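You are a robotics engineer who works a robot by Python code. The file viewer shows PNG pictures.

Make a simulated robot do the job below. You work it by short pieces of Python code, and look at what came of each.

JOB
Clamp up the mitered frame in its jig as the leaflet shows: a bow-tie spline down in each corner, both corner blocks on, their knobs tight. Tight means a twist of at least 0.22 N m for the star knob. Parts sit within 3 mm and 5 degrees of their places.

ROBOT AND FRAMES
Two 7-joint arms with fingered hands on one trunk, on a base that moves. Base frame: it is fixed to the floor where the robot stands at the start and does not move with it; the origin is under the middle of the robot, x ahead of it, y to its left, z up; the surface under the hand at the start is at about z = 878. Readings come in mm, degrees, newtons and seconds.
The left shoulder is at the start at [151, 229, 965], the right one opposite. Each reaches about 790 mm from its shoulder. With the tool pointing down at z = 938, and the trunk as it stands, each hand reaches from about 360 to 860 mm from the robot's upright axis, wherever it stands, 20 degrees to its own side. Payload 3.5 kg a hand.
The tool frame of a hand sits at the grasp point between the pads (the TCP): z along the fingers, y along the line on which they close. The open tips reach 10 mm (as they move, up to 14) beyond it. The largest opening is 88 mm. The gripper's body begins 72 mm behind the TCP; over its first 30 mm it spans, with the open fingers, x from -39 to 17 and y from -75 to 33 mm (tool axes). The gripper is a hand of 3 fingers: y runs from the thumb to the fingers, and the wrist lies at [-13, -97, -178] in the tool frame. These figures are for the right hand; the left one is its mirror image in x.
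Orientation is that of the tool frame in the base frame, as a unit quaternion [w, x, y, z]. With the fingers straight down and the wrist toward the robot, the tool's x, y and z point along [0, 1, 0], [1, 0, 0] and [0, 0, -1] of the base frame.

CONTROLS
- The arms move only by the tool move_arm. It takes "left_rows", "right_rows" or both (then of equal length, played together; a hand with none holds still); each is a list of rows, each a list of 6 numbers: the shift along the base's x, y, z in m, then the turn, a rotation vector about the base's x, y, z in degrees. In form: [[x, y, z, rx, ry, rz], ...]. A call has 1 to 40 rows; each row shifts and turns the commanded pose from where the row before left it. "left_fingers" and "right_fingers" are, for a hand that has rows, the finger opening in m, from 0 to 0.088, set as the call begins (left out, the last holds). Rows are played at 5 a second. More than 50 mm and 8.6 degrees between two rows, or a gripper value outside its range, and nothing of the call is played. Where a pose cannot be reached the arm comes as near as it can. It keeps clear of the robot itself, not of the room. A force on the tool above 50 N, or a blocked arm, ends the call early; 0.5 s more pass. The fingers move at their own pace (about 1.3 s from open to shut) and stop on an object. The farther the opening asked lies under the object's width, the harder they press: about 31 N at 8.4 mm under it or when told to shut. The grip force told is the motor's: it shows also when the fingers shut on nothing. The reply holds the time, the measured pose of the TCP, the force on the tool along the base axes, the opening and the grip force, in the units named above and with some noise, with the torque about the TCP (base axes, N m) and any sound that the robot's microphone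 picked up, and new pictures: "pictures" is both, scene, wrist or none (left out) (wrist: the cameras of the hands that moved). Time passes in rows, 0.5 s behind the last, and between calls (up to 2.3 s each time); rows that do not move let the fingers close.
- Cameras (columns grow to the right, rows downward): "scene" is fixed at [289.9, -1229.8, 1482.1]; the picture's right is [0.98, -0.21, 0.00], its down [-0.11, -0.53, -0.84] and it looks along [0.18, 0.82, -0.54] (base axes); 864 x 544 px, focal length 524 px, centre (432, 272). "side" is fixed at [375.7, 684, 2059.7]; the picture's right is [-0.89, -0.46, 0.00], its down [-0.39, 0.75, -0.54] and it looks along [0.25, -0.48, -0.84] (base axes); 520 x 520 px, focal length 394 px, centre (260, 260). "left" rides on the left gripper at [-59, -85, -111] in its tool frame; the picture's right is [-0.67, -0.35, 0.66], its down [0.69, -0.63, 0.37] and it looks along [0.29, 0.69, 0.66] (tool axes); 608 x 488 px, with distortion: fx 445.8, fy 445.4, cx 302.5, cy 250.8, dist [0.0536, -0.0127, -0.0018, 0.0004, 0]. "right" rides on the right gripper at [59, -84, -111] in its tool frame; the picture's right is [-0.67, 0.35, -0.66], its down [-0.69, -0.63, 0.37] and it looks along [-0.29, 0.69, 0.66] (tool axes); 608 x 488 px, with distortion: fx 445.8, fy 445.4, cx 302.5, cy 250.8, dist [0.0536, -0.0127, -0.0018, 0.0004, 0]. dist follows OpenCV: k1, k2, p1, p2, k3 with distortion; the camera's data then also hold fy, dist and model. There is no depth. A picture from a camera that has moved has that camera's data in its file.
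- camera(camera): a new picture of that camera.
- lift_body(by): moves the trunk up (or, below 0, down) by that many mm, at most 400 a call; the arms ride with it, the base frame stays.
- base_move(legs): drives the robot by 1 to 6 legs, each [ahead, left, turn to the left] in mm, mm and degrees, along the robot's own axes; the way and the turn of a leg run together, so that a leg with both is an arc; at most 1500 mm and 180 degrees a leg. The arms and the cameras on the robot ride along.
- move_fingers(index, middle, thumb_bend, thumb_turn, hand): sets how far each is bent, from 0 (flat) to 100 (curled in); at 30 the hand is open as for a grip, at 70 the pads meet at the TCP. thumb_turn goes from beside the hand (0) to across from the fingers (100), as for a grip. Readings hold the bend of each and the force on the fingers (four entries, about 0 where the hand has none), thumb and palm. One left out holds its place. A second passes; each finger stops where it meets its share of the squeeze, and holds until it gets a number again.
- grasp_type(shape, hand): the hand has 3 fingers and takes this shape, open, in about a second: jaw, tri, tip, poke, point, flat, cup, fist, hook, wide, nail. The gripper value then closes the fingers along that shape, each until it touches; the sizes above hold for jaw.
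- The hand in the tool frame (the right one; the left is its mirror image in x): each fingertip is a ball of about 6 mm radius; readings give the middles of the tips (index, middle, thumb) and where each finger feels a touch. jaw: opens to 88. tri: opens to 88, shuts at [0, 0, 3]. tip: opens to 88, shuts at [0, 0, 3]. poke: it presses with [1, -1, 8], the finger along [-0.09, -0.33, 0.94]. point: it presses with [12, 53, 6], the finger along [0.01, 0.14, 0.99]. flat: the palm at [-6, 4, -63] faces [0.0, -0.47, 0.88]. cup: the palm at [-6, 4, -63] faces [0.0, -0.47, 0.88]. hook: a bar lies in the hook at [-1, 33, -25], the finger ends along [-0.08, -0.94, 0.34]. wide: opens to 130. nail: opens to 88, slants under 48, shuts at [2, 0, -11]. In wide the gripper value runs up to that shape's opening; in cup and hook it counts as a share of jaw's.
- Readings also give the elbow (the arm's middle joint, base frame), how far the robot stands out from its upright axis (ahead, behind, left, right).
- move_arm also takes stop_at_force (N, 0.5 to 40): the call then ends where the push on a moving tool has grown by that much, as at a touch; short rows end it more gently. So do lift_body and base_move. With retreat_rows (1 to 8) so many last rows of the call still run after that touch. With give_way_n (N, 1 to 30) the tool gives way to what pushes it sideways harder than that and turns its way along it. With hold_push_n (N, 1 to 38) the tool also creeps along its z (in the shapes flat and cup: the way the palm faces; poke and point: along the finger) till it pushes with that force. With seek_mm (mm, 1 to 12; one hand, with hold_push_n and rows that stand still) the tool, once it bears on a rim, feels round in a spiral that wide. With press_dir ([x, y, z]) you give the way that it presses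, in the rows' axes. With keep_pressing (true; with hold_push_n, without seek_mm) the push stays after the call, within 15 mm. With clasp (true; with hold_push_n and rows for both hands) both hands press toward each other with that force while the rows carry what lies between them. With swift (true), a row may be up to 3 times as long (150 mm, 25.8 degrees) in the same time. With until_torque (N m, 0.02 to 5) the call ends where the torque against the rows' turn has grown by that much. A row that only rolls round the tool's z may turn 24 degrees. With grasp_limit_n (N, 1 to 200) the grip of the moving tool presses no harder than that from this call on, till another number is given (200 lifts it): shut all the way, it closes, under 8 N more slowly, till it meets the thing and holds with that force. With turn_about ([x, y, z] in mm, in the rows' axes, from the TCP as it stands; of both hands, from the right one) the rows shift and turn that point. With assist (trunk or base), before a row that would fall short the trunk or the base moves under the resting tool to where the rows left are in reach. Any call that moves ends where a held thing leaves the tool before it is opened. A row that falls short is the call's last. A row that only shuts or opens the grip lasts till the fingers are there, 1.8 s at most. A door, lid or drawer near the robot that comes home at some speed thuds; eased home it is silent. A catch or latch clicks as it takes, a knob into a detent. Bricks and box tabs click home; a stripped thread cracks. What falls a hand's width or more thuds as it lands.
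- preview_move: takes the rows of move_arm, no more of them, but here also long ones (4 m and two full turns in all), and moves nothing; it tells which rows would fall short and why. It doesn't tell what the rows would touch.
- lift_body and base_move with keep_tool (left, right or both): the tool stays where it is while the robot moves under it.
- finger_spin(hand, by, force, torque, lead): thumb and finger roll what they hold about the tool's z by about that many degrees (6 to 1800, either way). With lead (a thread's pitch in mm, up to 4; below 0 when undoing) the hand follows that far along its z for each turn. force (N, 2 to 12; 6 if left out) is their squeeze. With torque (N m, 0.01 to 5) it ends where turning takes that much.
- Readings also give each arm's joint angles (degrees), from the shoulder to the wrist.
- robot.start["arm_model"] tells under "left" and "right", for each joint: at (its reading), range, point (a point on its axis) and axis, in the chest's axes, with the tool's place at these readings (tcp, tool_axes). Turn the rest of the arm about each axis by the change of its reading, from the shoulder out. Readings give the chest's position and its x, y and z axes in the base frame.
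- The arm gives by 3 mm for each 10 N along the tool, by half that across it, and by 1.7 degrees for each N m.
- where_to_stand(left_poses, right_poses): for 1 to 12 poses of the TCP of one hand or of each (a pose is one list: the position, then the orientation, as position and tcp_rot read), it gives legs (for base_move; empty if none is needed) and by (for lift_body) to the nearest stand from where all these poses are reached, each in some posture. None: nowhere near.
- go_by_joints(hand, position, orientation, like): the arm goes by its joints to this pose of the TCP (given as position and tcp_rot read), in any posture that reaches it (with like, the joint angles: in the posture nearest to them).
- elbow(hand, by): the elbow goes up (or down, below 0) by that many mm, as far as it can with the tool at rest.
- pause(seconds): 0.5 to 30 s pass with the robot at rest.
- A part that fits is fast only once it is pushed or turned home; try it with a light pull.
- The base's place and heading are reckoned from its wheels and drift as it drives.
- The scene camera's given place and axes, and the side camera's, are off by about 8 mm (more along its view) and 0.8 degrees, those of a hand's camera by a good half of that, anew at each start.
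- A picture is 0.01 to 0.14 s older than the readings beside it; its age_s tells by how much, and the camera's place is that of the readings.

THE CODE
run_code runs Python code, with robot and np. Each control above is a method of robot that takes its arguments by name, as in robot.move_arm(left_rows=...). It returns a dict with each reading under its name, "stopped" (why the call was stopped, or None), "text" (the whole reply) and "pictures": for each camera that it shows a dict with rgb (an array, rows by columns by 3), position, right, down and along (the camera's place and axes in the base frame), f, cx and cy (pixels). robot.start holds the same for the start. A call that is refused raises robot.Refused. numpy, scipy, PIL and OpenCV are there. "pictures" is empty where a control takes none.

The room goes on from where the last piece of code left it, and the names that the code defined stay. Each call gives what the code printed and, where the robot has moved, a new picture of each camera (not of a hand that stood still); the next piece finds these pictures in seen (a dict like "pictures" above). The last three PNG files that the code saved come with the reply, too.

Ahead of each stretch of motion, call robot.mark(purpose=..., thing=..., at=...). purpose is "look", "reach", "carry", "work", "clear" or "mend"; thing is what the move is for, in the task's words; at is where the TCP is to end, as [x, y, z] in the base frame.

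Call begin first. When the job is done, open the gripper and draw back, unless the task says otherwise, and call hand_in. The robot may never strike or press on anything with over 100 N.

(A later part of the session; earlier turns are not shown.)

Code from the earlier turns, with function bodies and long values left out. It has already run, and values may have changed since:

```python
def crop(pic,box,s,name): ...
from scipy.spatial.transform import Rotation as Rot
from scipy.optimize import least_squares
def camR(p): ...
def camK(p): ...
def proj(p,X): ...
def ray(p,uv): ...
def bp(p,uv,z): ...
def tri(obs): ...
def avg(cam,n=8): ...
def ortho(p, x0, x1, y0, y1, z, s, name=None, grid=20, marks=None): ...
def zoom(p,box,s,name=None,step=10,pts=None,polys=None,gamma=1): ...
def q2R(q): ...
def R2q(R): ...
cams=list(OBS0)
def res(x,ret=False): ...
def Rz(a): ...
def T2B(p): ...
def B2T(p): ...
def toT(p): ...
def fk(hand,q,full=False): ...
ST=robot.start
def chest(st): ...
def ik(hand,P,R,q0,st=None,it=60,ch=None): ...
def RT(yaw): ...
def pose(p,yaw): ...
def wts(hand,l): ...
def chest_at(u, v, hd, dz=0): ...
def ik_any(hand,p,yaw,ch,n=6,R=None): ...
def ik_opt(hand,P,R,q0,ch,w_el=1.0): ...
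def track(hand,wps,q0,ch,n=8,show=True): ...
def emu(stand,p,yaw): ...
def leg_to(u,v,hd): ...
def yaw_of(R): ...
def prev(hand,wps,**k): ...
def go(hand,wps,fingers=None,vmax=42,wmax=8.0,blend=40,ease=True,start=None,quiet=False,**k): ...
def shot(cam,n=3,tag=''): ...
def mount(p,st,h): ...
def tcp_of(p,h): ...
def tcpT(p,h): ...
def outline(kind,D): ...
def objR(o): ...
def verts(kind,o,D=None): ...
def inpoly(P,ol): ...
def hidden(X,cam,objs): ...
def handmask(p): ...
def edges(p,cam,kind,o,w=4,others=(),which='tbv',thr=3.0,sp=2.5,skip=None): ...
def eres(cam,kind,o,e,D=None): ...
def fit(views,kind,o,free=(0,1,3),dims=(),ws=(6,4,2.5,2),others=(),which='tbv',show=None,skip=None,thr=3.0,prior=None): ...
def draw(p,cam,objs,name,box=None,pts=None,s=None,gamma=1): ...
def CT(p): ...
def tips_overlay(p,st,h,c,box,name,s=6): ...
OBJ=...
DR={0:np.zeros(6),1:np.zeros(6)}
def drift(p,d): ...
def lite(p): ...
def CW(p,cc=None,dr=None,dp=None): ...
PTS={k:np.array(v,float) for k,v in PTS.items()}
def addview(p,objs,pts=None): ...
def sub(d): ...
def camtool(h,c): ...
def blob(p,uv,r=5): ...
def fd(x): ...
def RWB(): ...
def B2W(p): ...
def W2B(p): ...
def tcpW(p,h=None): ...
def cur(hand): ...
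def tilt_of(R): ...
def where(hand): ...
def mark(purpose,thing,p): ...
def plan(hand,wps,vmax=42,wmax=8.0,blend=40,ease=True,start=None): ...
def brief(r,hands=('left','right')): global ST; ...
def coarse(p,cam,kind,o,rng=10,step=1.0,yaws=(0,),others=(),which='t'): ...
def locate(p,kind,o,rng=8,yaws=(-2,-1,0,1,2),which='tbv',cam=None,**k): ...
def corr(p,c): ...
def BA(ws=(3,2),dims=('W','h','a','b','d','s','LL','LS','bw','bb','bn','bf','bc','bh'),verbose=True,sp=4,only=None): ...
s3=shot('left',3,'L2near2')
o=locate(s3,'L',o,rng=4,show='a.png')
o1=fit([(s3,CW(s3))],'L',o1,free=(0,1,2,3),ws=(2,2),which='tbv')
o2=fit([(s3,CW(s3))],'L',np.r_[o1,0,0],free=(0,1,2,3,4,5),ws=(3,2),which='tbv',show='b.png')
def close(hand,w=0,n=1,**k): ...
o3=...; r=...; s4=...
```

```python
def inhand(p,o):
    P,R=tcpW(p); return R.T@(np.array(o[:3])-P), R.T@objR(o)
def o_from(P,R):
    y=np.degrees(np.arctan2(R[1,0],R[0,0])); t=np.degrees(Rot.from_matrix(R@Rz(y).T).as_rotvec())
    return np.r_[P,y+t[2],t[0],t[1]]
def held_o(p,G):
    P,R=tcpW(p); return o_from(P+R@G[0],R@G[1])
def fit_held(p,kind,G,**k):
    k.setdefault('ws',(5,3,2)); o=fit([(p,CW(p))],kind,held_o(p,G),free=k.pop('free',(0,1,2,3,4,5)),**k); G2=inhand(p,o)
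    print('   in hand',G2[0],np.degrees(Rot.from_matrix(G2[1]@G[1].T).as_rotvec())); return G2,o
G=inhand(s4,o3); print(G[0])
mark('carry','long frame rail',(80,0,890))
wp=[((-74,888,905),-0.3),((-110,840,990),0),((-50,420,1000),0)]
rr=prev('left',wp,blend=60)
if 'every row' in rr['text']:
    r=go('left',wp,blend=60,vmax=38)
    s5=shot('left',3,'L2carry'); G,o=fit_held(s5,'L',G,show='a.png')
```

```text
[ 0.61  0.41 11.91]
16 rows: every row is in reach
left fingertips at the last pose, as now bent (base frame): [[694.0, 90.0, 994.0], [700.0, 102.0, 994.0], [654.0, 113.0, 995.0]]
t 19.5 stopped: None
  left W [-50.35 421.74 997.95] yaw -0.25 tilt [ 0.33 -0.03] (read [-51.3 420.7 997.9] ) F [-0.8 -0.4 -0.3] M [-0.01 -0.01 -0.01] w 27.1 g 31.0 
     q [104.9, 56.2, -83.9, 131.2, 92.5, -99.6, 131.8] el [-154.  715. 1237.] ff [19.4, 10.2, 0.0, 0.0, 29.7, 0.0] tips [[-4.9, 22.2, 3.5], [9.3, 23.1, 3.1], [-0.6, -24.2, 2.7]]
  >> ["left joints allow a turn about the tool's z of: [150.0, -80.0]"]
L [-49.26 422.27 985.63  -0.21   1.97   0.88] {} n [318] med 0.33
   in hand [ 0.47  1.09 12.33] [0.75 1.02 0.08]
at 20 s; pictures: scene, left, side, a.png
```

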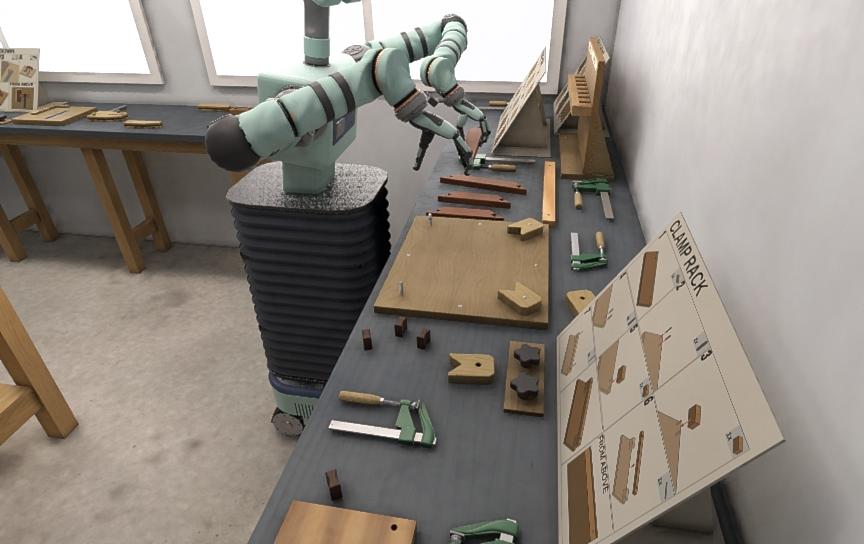

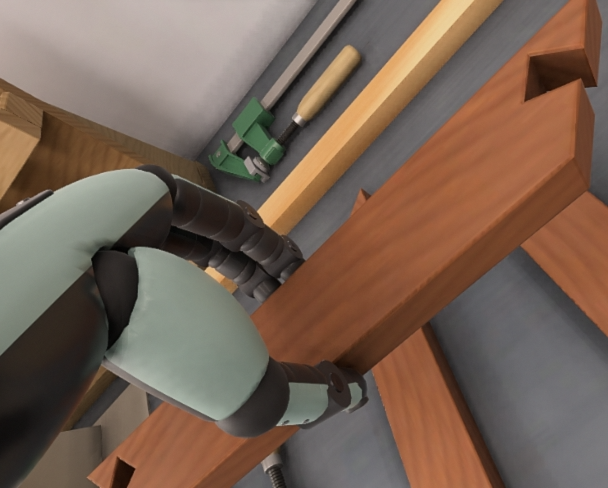

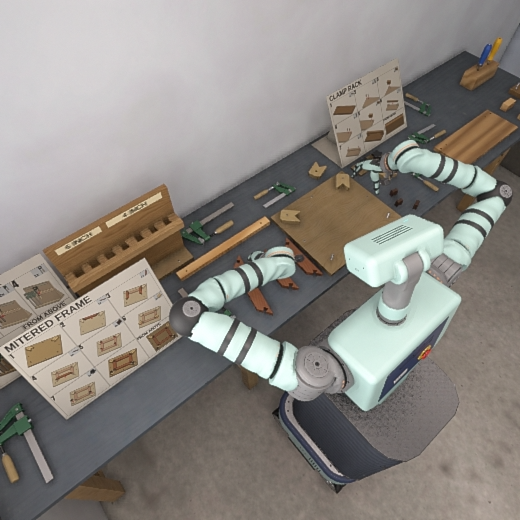

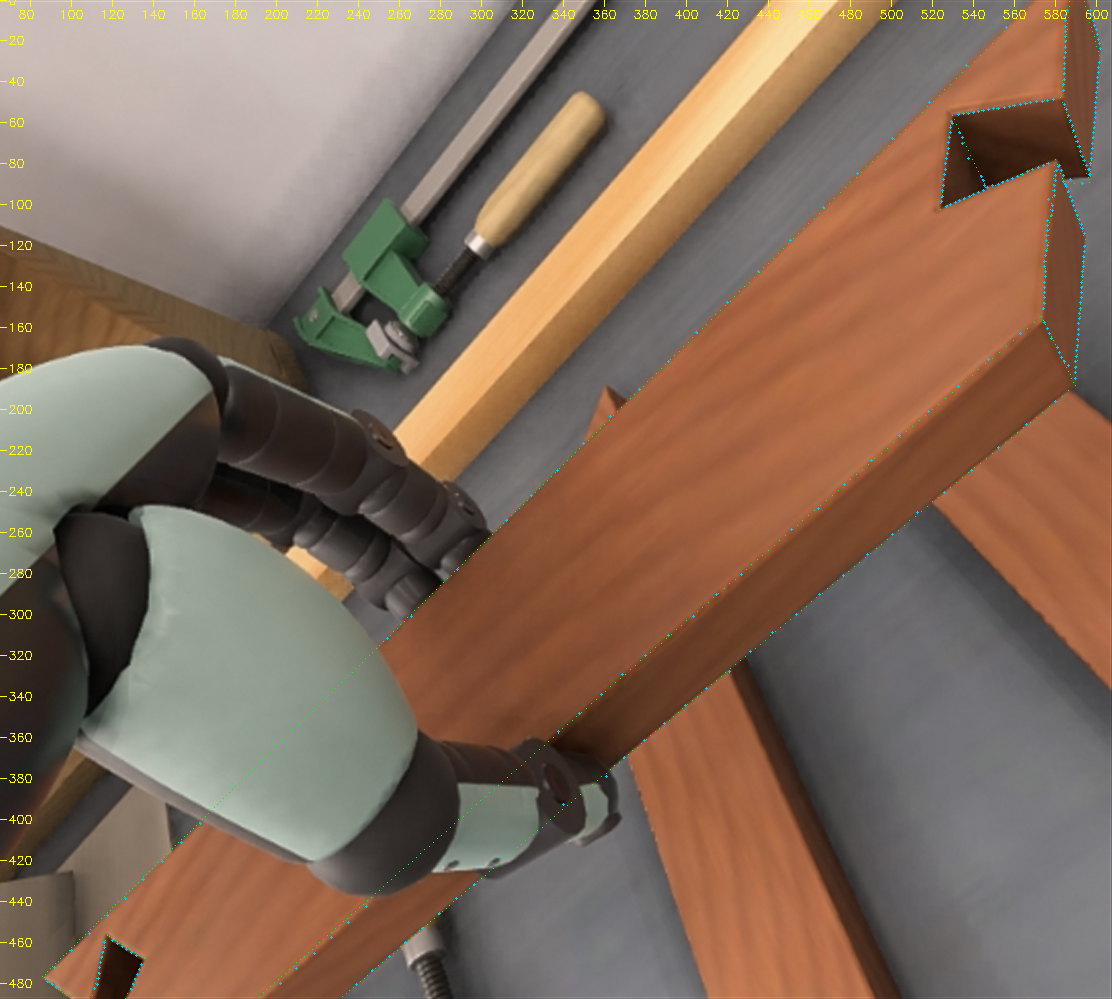

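```python
x,y,h=ST['robot x, y, heading']; print(B2W([x,y,878]))
d=Rz(h).T@(W2B([-428,15,878])-[x,y,878]); print(d)
r=brief(robot.base_move(legs=[[float(d[0]),float(d[1]),-0.6]])); print(r['robot x, y, heading'],r['stands out'])
DR[2]=DR[1].copy(); STAND=2
A3={c:shot(c,4,'A3') for c in cams}
```

```text
[-484.7   340.18  880.22]
[  53.31 -325.76   -1.43]
t 22.3 stopped: None
  left W [  7.07  99.7  997.66] yaw -0.60 tilt [0.34 0.04] (read [  5.2  98.6 997.3] ) F [ 0.   0.2 -0.7] M [ 0.01 -0.01 -0.  ] w 27.1 g 31.3 
     q [105.0, 56.3, -83.9, 131.3, 92.6, -99.6, 131.9] el [ -99.  393. 1237.] ff [19.6, 10.0, 0.0, 0.0, 29.6, 0.0] tips [[-4.9, 22.2, 3.5], [9.3, 23.1, 3.1], [-0.6, -24.2, 2.7]]
  right W [  -4.12 -344.12 1095.08] yaw 0.37 tilt [0.27 0.09] (read [  -4.2 -344.3 1095. ] ) F [ 0.9  0.7 -0.3] M [ 0.01 -0.02 -0.  ] w 87.6 g 0.0 
     q [10.7, 98.5, 22.6, 122.9, 114.3, -91.4, 67.2] el [-329. -514. 1192.] ff [0.0, 0.1, 0.0, 0.0, 0.1, 0.0] tips [[5.2, 49.9, 1.3], [-9.2, 50.4, 3.3], [0.4, -49.8, 0.6]]
[173.4, -115.2, -22.7] [489.0, 247.0, 437.0, 606.0]
at 22 s; pictures: scene, right, left, side
```

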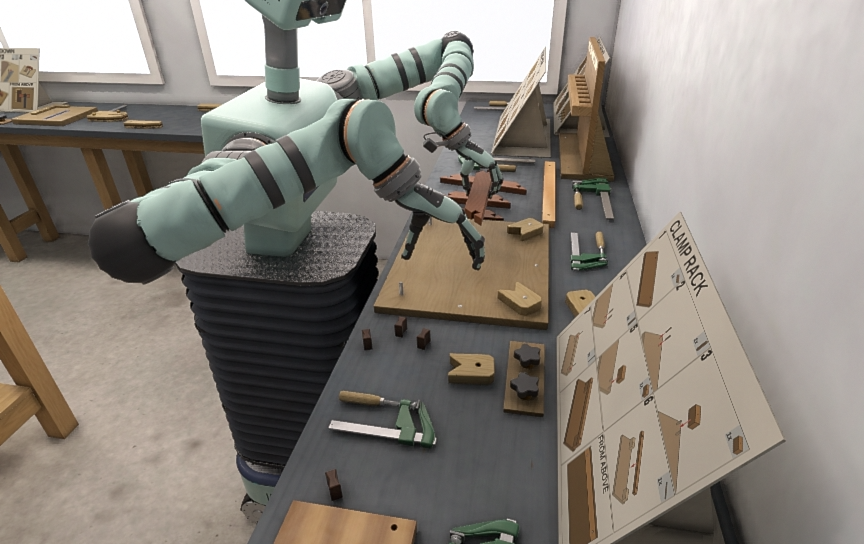

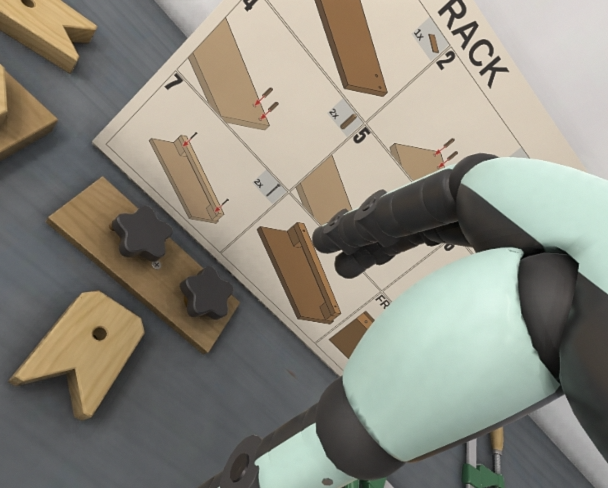

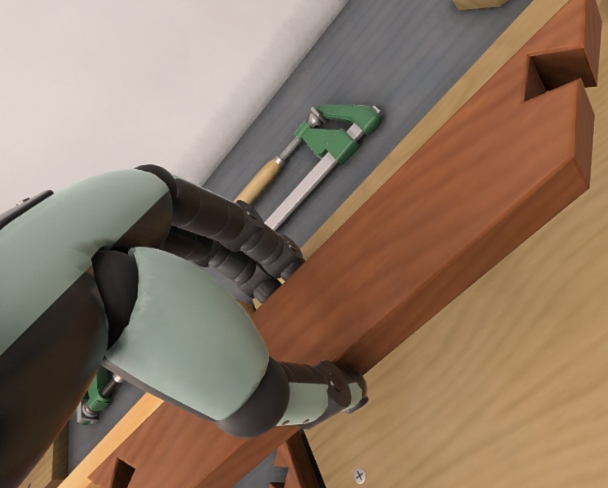

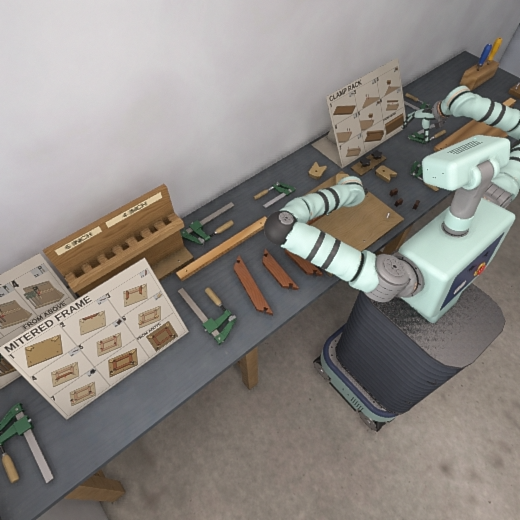

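```python
pr,pl_=A3['right'],A3['left']
SLpx=blob(pl_,(359.5,476),10); print(SLpx)
def fd(x):
    d=np.r_[x[0],x[1],DR[1][2:5],x[2]]; cr=CW(pr,dr={2:d}); cl=CW(pl_,dr={2:d})
    return np.r_[proj(cl,PTS['SL'])-SLpx,proj(cr,[*OBJ['B1'][1][:2],880])-[100.3,333.3],proj(cr,[165,-195,878])-[57.5,122.5]]
sl=least_squares(fd,DR[1][[0,1,5]]); print(sl.x,sl.fun); DR[2]=np.r_[sl.x[:2],DR[1][2:5],sl.x[2]]
G,o=fit_held(pl_,'L',G)
OBJ['B2']=('B',locate(A3['side'],'B',OBJ['B2'][1],rng=3,which='t'))
draw(pr,CW(pr),[OBJ[k] for k in['J','B1','B2','FR']],'a.png',box=(0,0,304,440))
draw(pl_,CW(pl_),[OBJ[k] for k in['J','B2','FL','S1']]+[('L',o)],'b.png',box=(0,0,608,488))
draw(A3['scene'],CW(A3['scene']),[('L',o)],'c.png')
```

```text
(np.float64(359.4351626558565), np.float64(475.5490916584508))
[0.08 3.24 1.23] [ 0.8   0.13 -1.58  1.09  2.39 -2.59]
L [  6.63  92.5  985.27   0.1    1.93   1.15] {} n [329] med 0.3
   in hand [ 0.44  1.11 12.4 ] [ 0.18 -0.04 -0.03]
B [ 228.97 -109.75  860.    -69.47] {} n [9] med 0.2
at 22 s; pictures: a.png, b.png, c.png
```

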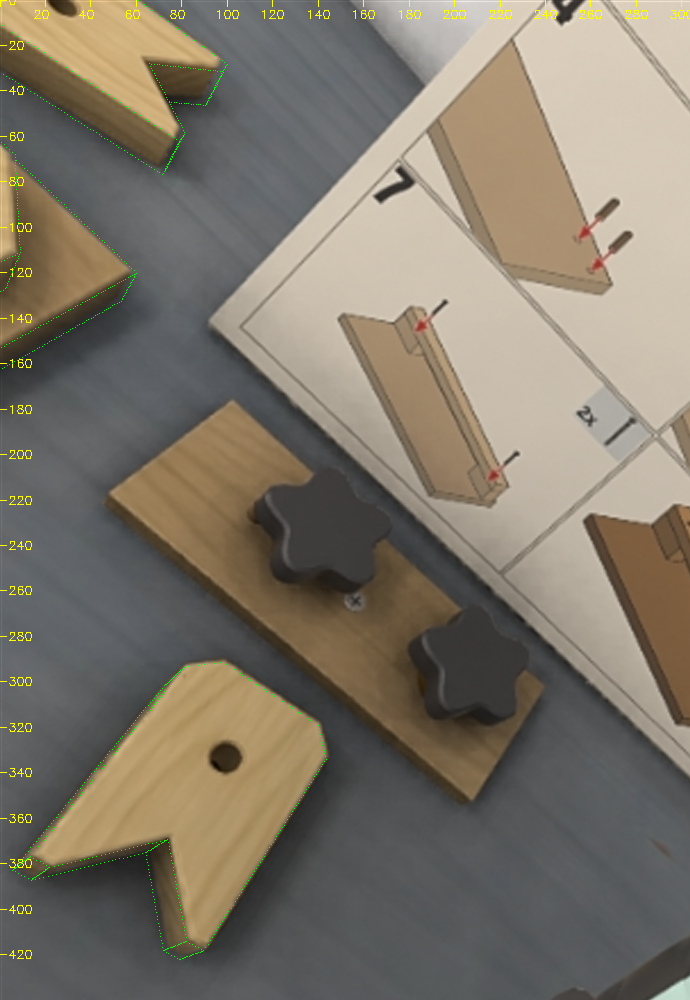

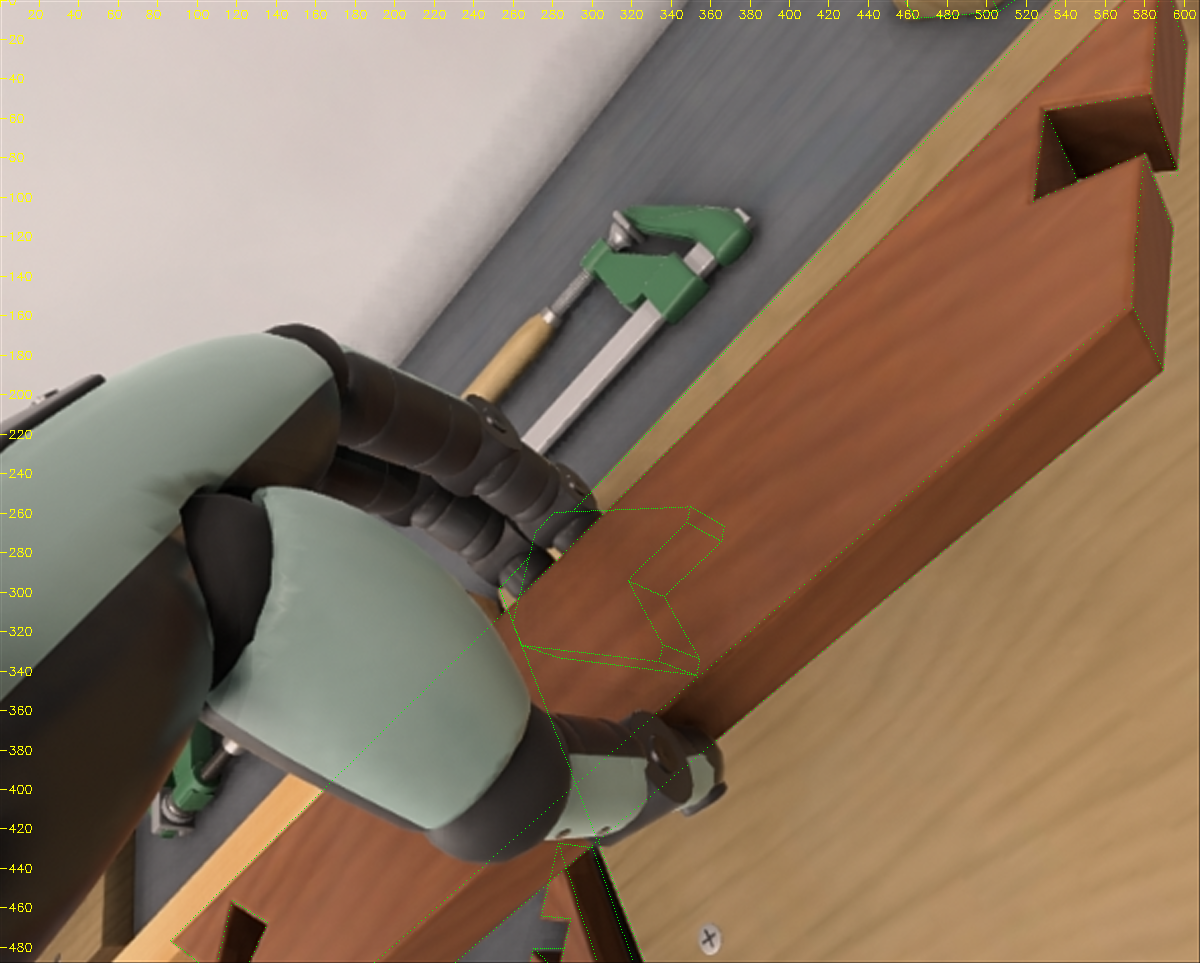

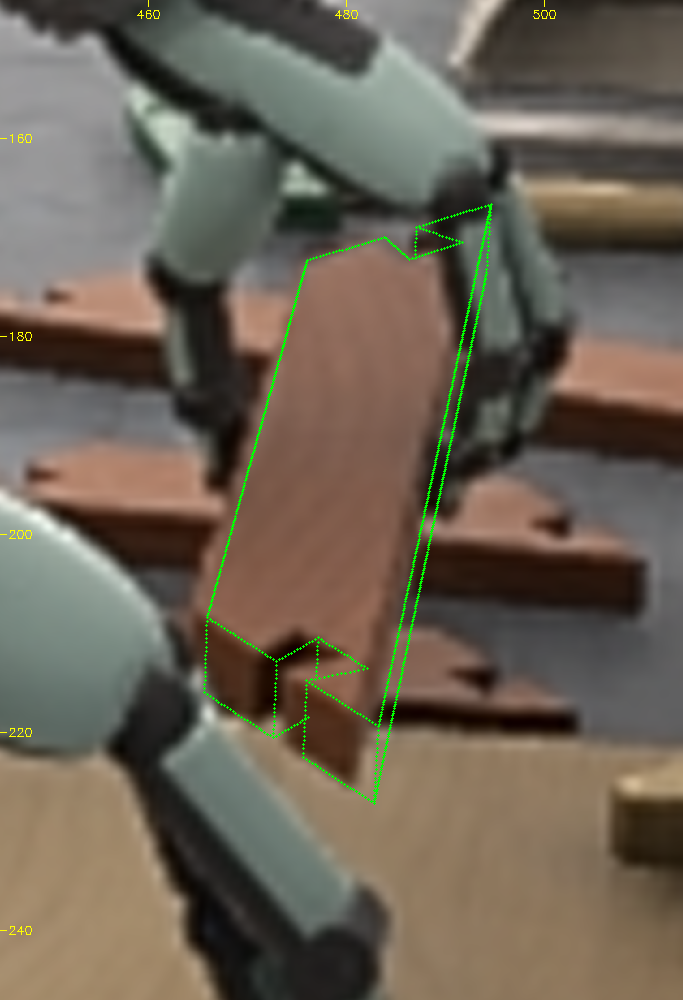

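```python
def tcp_for(o,G):
    R=objR(o)@G[1].T; P=np.array(o[:3],float)-R@G[0]; return P,R
def wp_for(o,G,yawref):
    P,R=tcp_for(o,G); y=yaw_of(R); t=tilt_of(R); y+=360*np.round((yawref-y)/360); return (P,y,t)
v=addview(pl_,['J'],{'SL':SLpx}); v['occ']=[('L',o),OBJ['S1']]
addview(pr,['J','B1','B2','FR'])
OBJ['L2b'][1][:]=[-64.9,889.7,860,-.5]
BA(ws=(4,2))
G,o=fit_held(pl_,'L',G)
mark('carry','long frame rail',(80,0,890))
wp=[wp_for([38,12,925,0],G,0),wp_for([42,0,886,0],G,0)]
print(wp)
rr=prev('left',wp+[wp_for([80,0,878,0],G,0)])
```

```text
left [ 0.68  0.11 -5.57 -0.26  0.01  0.57 -0.37] +- [0.59 0.72 1.51 0.19 0.13 0.13 0.38]
right [-1.25 -1.71  7.14 -0.15  0.3   0.11  0.38] +- [0.71 0.7  1.58 0.18 0.13 0.13 0.31]
scene [ 4.31  4.1   0.7  -0.35 -1.07  0.73  0.09] +- [1.79 1.09 4.7  0.06 0.09 0.07 0.45]
side [ 1.63 -0.9  -0.9   0.17 -0.32 -0.34 -0.08] +- [4.88 5.24 6.93 0.21 0.2  0.13 0.51]
stand 0 [-2.22 -0.51  1.36  0.1   0.01  0.32] +- [1.35 0.98 0.86 0.07 0.08 0.19]
stand 1 [ 0.82 10.93  1.45  0.11  0.02  0.75] +- [1.4  0.79 0.87 0.06 0.09 0.2 ]
stand 2 [0.03 2.74 1.33 0.1  0.02 0.96] +- [1.23 0.87 0.87 0.07 0.08 0.2 ]
B1 [  52.63 -327.68  860.   -173.53]; B2 [ 229.42 -109.35  860.    -69.34]; FL [ 120.09  149.99  878.   -134.94]; FR [ 120.05 -149.93  878.    135.18]; L1 [ -18.26  441.2   860.   -102.07]; L2 [-83.01 804.53 860.     0.07]; L2b [-67.14 889.35 860.    -0.51]; S1 [-43.85 233.36 860.   -91.46]; S2 [-31.2  331.31 860.   -94.53]; 
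{'BL': [120.1, 149.9, 898.8], 'BR': [120.0, -150.0, 898.7], 'SB': [140.2, 0.1, 878.7], 'SF': [-140.7, 1.1, 878.5], 'SL': [0.2, 170.2, 878.8], 'SR': [-0.0, -170.2, 878.6], 'bat': [164.7, 242.5, 880.4], 'bat2': [166.1, 578.2, 881.3], 'stL': [-120.4, 149.9, 907.3], 'stR': [-120.1, -149.8, 907.1]}
{'W': 39.92, 'h': 17.84, 'a': 4.97, 'b': 8.09, 'd': 13.32, 's': 28.1, 'LL': 260.01, 'LS': 199.97, 'bw': 25.95, 'bb': 25.85, 'bn': 27.52, 'bf': 48.02, 'bc': 8.04, 'bh': 19.93}
left A0 [-0.35 -0.16  0.22  0.01 -0.02 -0.04] {'J': (36, 0.07), 'FL': (41, 0.12), 'L1': (137, 0.08), 'S1': (144, 0.2), 'S2': (131, 0.13)} {}
right A0 [-0.31  0.54  0.1  -0.04 -0.   -0.02] {'J': (71, 0.05), 'FL': (59, 0.18), 'FR': (54, 0.14)} {}
scene A0 [0. 0. 0. 0. 0. 0.] {'J': (153, 0.11), 'FL': (17, 0.13), 'FR': (22, 0.06), 'B1': (39, 0.08), 'L1': (60, 0.14), 'S2': (50, 0.14)} {}
side A2 [0. 0. 0. 0. 0. 0.] {'J': (94, 0.32), 'FR': (5, 0.14), 'L1': (40, 0.14), 'S1': (29, 0.1), 'S2': (30, 0.1), 'B2': (7, 0.24)} {}
right A2 [-0.44  0.33  0.59 -0.02 -0.03  0.  ] {'J': (49, 0.06), 'FL': (85, 0.12), 'FR': (57, 0.13)} {}
left A2 [-0.37 -0.12 -0.11  0.01 -0.02  0.03] {'L1': (92, 0.17), 'S2': (37, 0.18)} {}
left L2pre [-0.39 -0.21 -0.4   0.   -0.02  0.01] {'L2': (161, 0.11)} {}
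left L2near [ 0.14  0.07  0.14 -0.01  0.03 -0.  ] {'L2b': (148, 0.22)} {}
right afterL [ 0.45 -0.15 -0.64  0.03  0.03 -0.04] {'J': (53, 0.06), 'FL': (85, 0.08), 'FR': (57, 0.09)} {}
left A3 [ 0.36  0.52 -0.35 -0.02  0.01  0.02] {'J': (30, 0.05)} {}
right A3 [ 0.32 -0.45  0.43  0.    0.01  0.06] {'J': (17, 0.22), 'B1': (142, 0.24), 'B2': (79, 0.17), 'FR': (10, 0.18)} {}
tips [[0.1, 0.3], [-0.3, -1.3], [2.2, 1.1], [0.3, -0.2], [-2.6, -1.4], [0.8, -0.8], [-1.1, -0.2]]
L [  6.76  91.98 985.34  -0.31   1.93   1.1 ] {} n [329] med 0.29
   in hand [ 0.39  0.85 12.19] [-0.05  0.03  0.14]
[(array([ 36.93,  11.95, 937.17]), np.float64(0.08519522022697482), array([-1.63, -1.05, -0.01])), (array([ 40.93,  -0.05, 898.17]), np.float64(0.08519522022697482), array([-1.63, -1.05, -0.01]))]
7 rows: every row is in reach
left fingertips at the last pose, as now bent (base frame): [[651.0, -340.0, 886.0], [657.0, -328.0, 885.0], [610.0, -317.0, 885.0]]
at 22 s; pictures: scene, side
```

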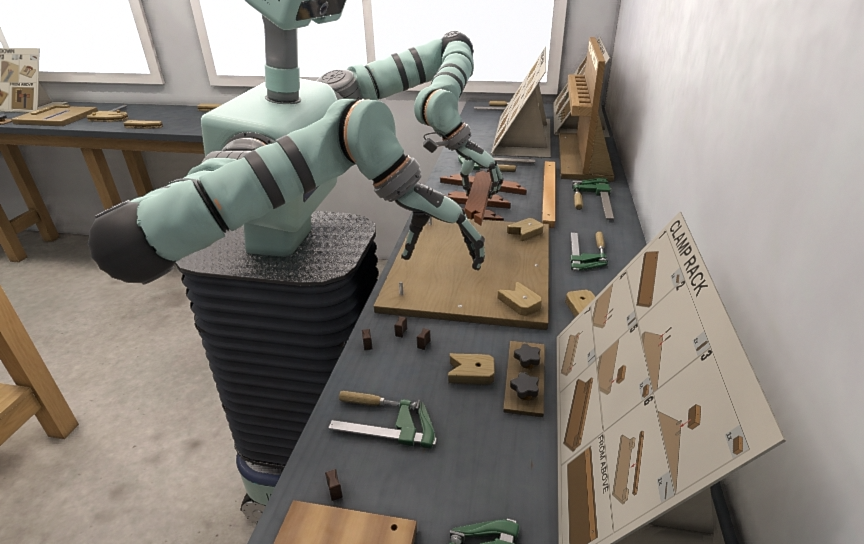

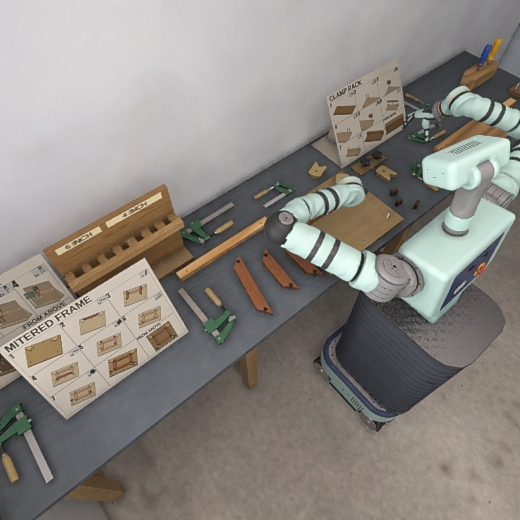

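```python
wp=[wp_for([35,12,925,0],G,0),wp_for([40,0,886,0],G,0)]
r=go('left',wp,vmax=32)
s6=shot('left',3,'L2pl'); sc=shot('scene',6,'L2pl'); sd=shot('side',4,'L2pl')
G,o=fit_held(s6,'L',G)
draw(s6,CW(s6),[OBJ[k] for k in['J','FL','FR']]+[('L',o)],'a.png',box=(0,0,608,488))
draw(sc,CW(sc),[OBJ[k] for k in['FL','FR']]+[('L',o)],'b.png')
```

```text
t 24.1 stopped: None
  left W [ 37.81   0.4  896.68] yaw -0.21 tilt [-1.69 -1.16] (read [ 37.2   0.2 896.9] ) F [-0.5  0.6 -1.7] M [ 0.02 -0.01 -0.02] w 26.1 g 31.2 
     q [95.7, 33.7, -89.4, 112.1, 75.8, -96.7, 136.5] el [ -58.  296. 1155.] ff [20.3, 10.8, 0.0, 0.1, 31.1, 0.0] tips [[-4.9, 22.2, 3.5], [10.0, 22.6, 4.2], [-0.4, -22.4, 2.1]]
  >> ["left joints allow a turn about the tool's z of: [70.0, -30.0]"]
L [ 38.97   0.51 884.5    0.22   0.21   1.09] {} n [212] med 0.62
   in hand [ 0.47  0.91 12.19] [ 1.19  0.28 -0.54]
at 24 s; pictures: scene, left, side, a.png, b.png
```

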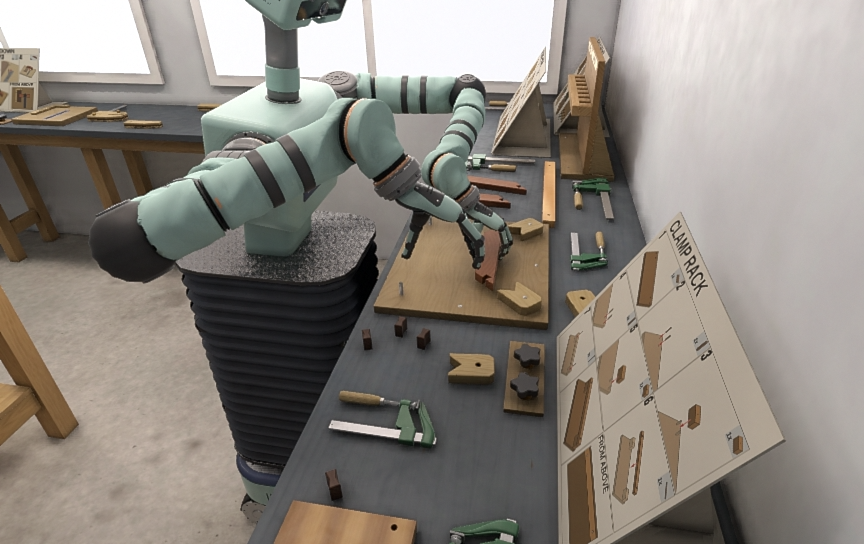

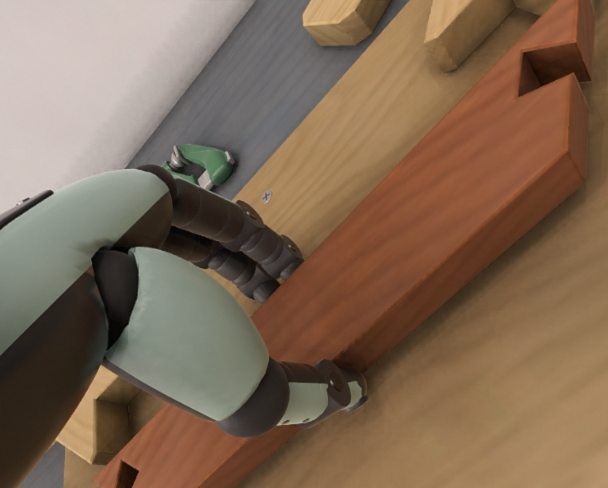

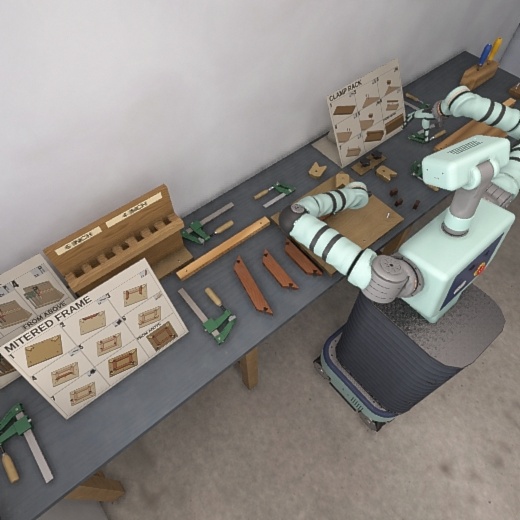

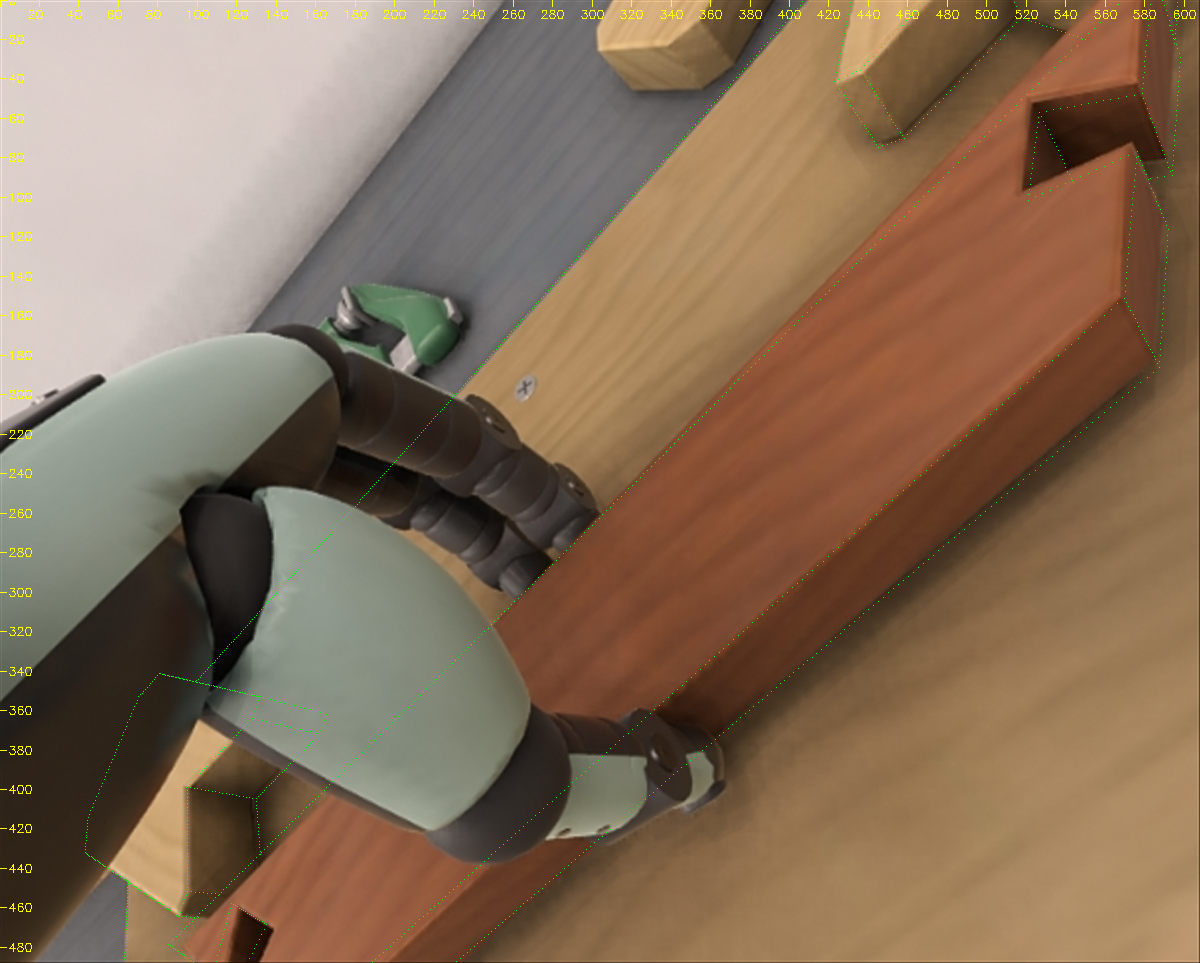

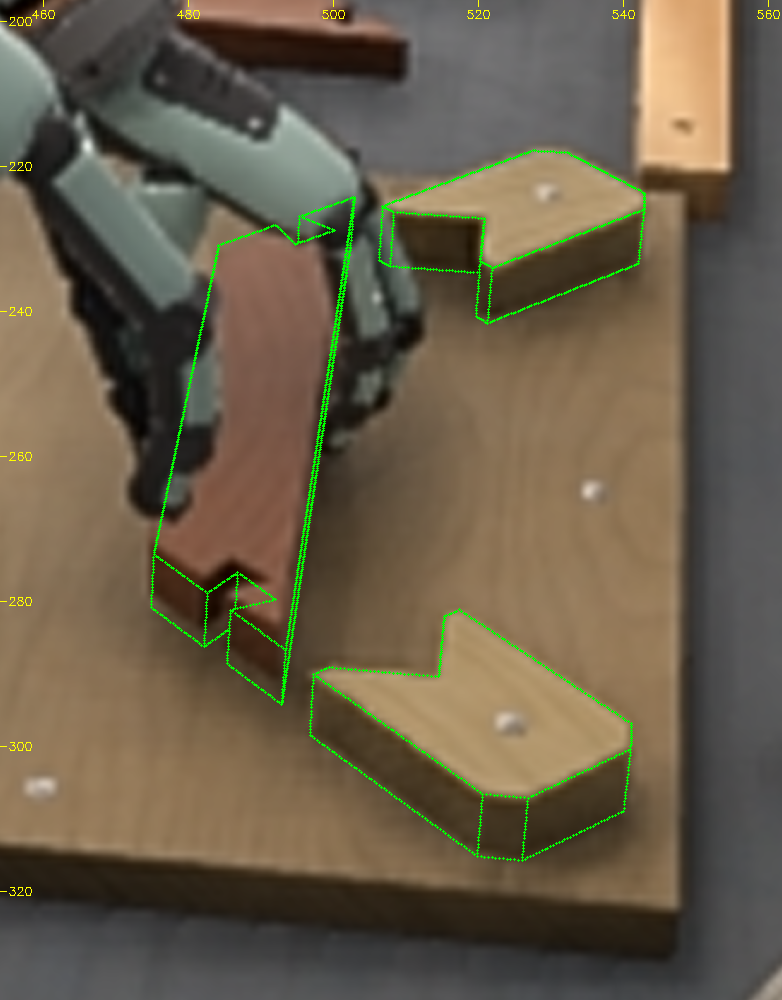

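```python
def refcam(p,objs,pts={},occ=(),ws=(4,2.5,2),dp0=None,sig=(2,2,2,.2,.2,.2)):
    dp=np.zeros(6) if dp0 is None else dp0.copy(); c0=CW(p); sig=np.array(sig,float)
    objs=[(n,OBJ[n]) if isinstance(n,str) else ('',n) for n in objs]
    for w in ws:
        c=corr(c0,dp); es=[edges(p,c,*ob,w=w,others=[b for m,b in objs if b is not ob]+list(occ),thr=4,which='t' if n=='J' else 'tv') for n,ob in objs]
        def f(x):
            c=corr(c0,x); r=[eres(c,*ob,e) for (n,ob),e in zip(objs,es) if len(e)]
            for n,uv in pts.items(): r.append(np.tile(proj(c,PTS[n])-uv,6))
            r.append(np.tile(x/sig*.2,4))
            return np.concatenate(r)
        sl=least_squares(f,dp,loss='cauchy',f_scale=max(.4,w/5)); dp=sl.x
    print('refcam',dp,'n',[len(e) for e in es],'med',round(float(np.median(np.abs(sl.fun))),2),{n:np.round(proj(corr(c0,dp),PTS[n])-uv,1).tolist() for n,uv in pts.items()})
    p['dp']=dp; return corr(c0,dp)
def fit6(p,cam,kind,o,starts=None,**k):
    best=None
    import io,contextlib
    for d in (starts if starts is not None else [np.zeros(6),[0,0,0,.8,0,0],[0,0,0,-.8,0,0],[0,0,0,0,1.2,0],[0,0,0,0,-1.2,0]]):
        with contextlib.redirect_stdout(io.StringIO()):
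            oo=fit([(p,cam)],kind,np.array(o)+d,free=(0,1,2,3,4,5),ws=(12,8,5,3,2),**k)
        e=fit.es[0]; sc=np.exp(-eres(cam,kind,oo,e)**2).sum()
        if best is None or sc>best[0]: best=(sc,oo,len(e))
    print('fit6',best[1],'score %.0f of %d'%(best[0],best[2])); return best[1]
o=fit6(s6,CW(s6),'L',o); G=inhand(s6,o); print(G[0])
c6=refcam(s6,['J','FL','FR'],{'SB':blob(s6,(266.5,196.5),9)},occ=[('L',o)])
o6=fit([(s6,c6)],'L',o,free=(0,1,2,3,4,5),ws=(5,3,2))
draw(s6,c6,[OBJ[k] for k in['J','FL','FR']]+[('L',o6)],'a.png',box=(0,0,608,488))
draw(sc,CW(sc),[OBJ[k] for k in['FL','FR']]+[('L',o6)],'b.png')
```

```text
fit6 [ 39.32   0.32 884.41   0.34  -1.     0.04] score 231 of 323
[ 0.29  1.26 12.3 ]
refcam [-0.86 -0.58 -0.49 -0.08  0.14 -0.07] n [18, 75, 60] med 0.14 {'SB': [-0.0, 0.2]}
L [ 39.29   0.22 885.2    0.38  -1.11   0.16] {} n [323] med 0.38
at 24 s; pictures: a.png, b.png
```

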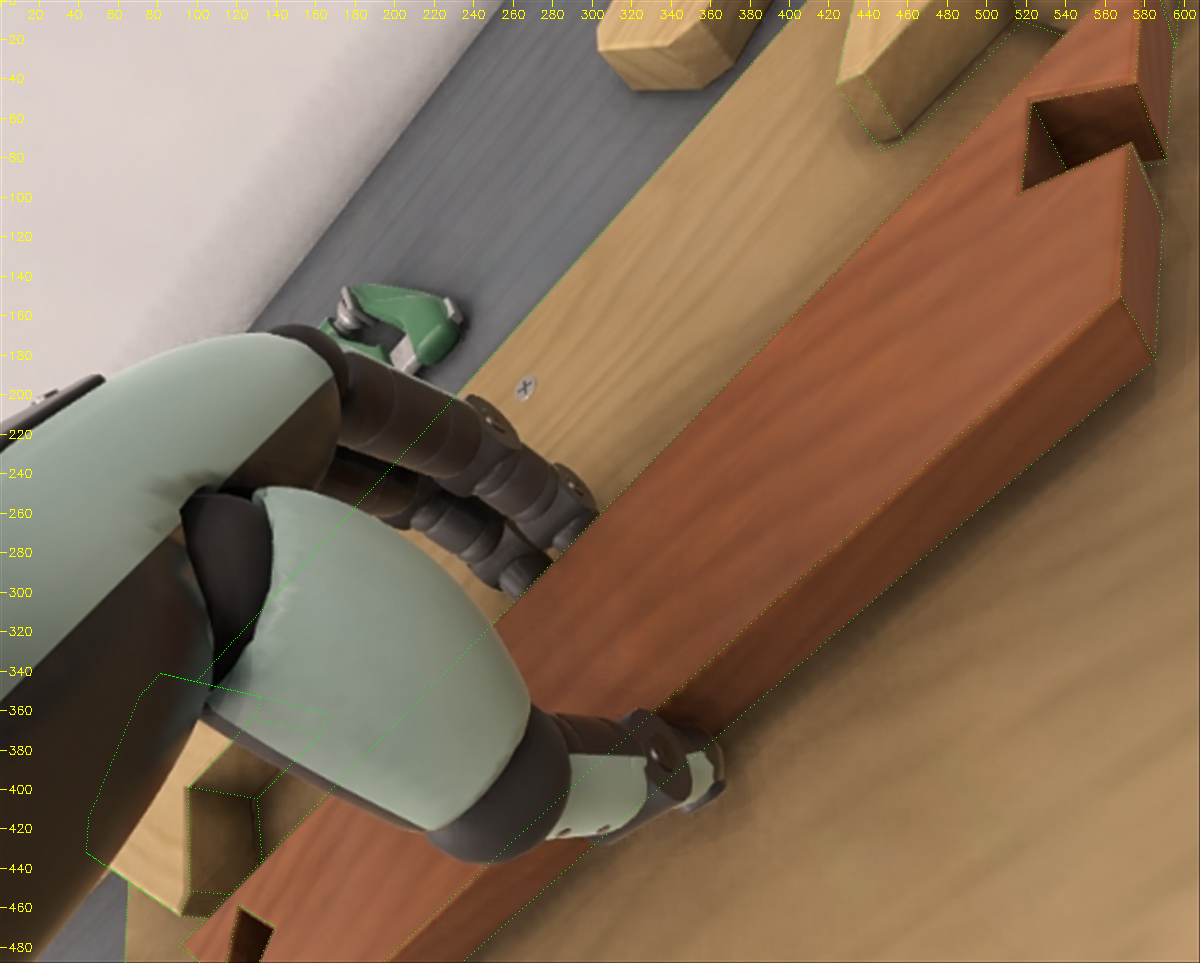

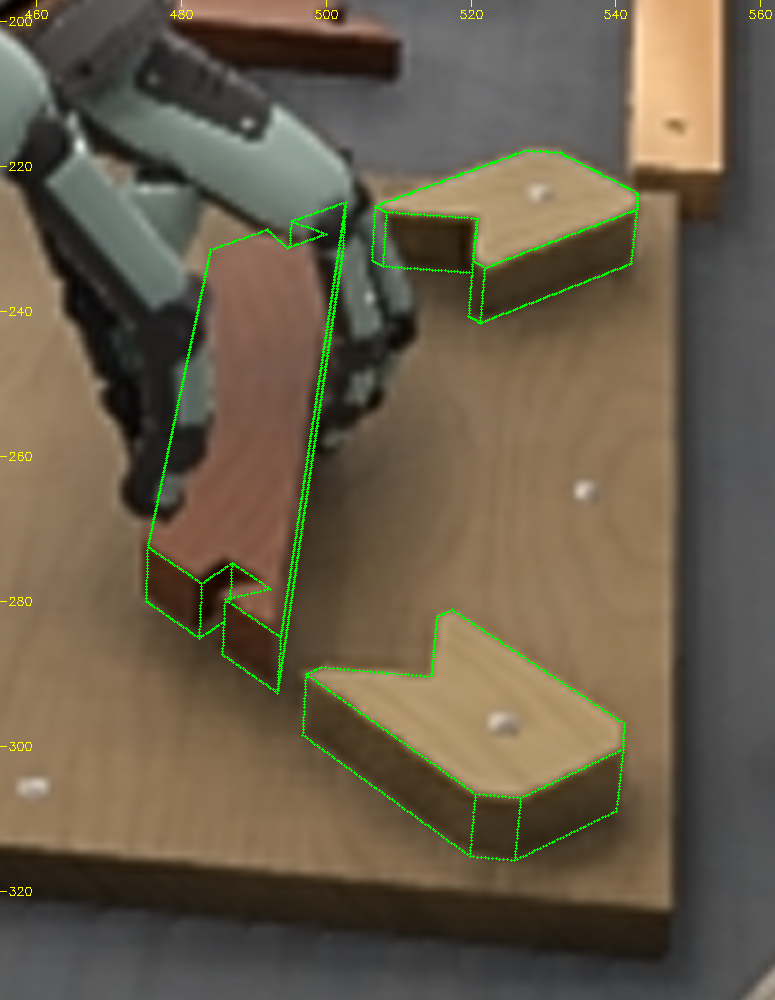

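```python
def pad6(o): return np.r_[o,np.zeros(6-len(o))]
def wp_rel(t,G,off,yawref): return wp_for(pad6(t)+off,G,yawref)
off=o-o6; print(off)
wp=[wp_rel([47,0,879.6,0],G,off,0),wp_rel([83,0,879.2,0],G,off,0)]
r=go('left',wp,vmax=6,wmax=1.5,blend=5,stop_at_force=4)
s7=shot('left',3,'L2in'); sc=shot('scene',6,'L2in')
o=fit6(s7,CW(s7),'L',held_o(s7,G),others=[OBJ['FL'],OBJ['FR']]); G=inhand(s7,o); print(G[0])
c7=refcam(s7,['J','FL','FR'],{},occ=[('L',o)],dp0=s6['dp'])
o7=fit([(s7,c7)],'L',o,free=(0,1,2,3,4,5),ws=(5,3,2),others=[OBJ['FL'],OBJ['FR']])
draw(s7,c7,[OBJ[k] for k in['J','FL','FR']]+[('L',o7)],'a.png',box=(0,0,608,488))
```

```text
[ 0.03  0.1  -0.79 -0.04  0.11 -0.12]
t 26.5 stopped: None
  left W [ 80.9   -1.19 891.11] yaw -0.15 tilt [-0.85 -1.37] (read [ 79.9  -0.7 891.5] ) F [-1.9 -0.3 -0.4] M [-0.01  0.05 -0.04] w 25.7 g 30.3 
     q [94.2, 32.6, -88.3, 102.7, 73.9, -91.3, 126.7] el [ -57.  291. 1152.] ff [19.3, 9.8, 0.0, 0.0, 31.9, 0.0] tips [[-4.9, 22.2, 3.5], [10.0, 22.6, 4.2], [0.0, -22.5, 2.8]]
  >> ["left joints allow a turn about the tool's z of: [170.0, -60.0]"]
fit6 [ 81.89  -1.11 878.95   0.41   0.27   0.12] score 222 of 296
[ 0.26  0.7  12.18]
refcam [-2.78  3.39 -1.45  0.55  0.53  0.13] n [18, 79, 58] med 0.15 {}
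L [ 80.29   0.82 880.1   -0.36  -0.31  -0.24] {} n [320] med 0.41
at 27 s; pictures: scene, left, side, a.png
```

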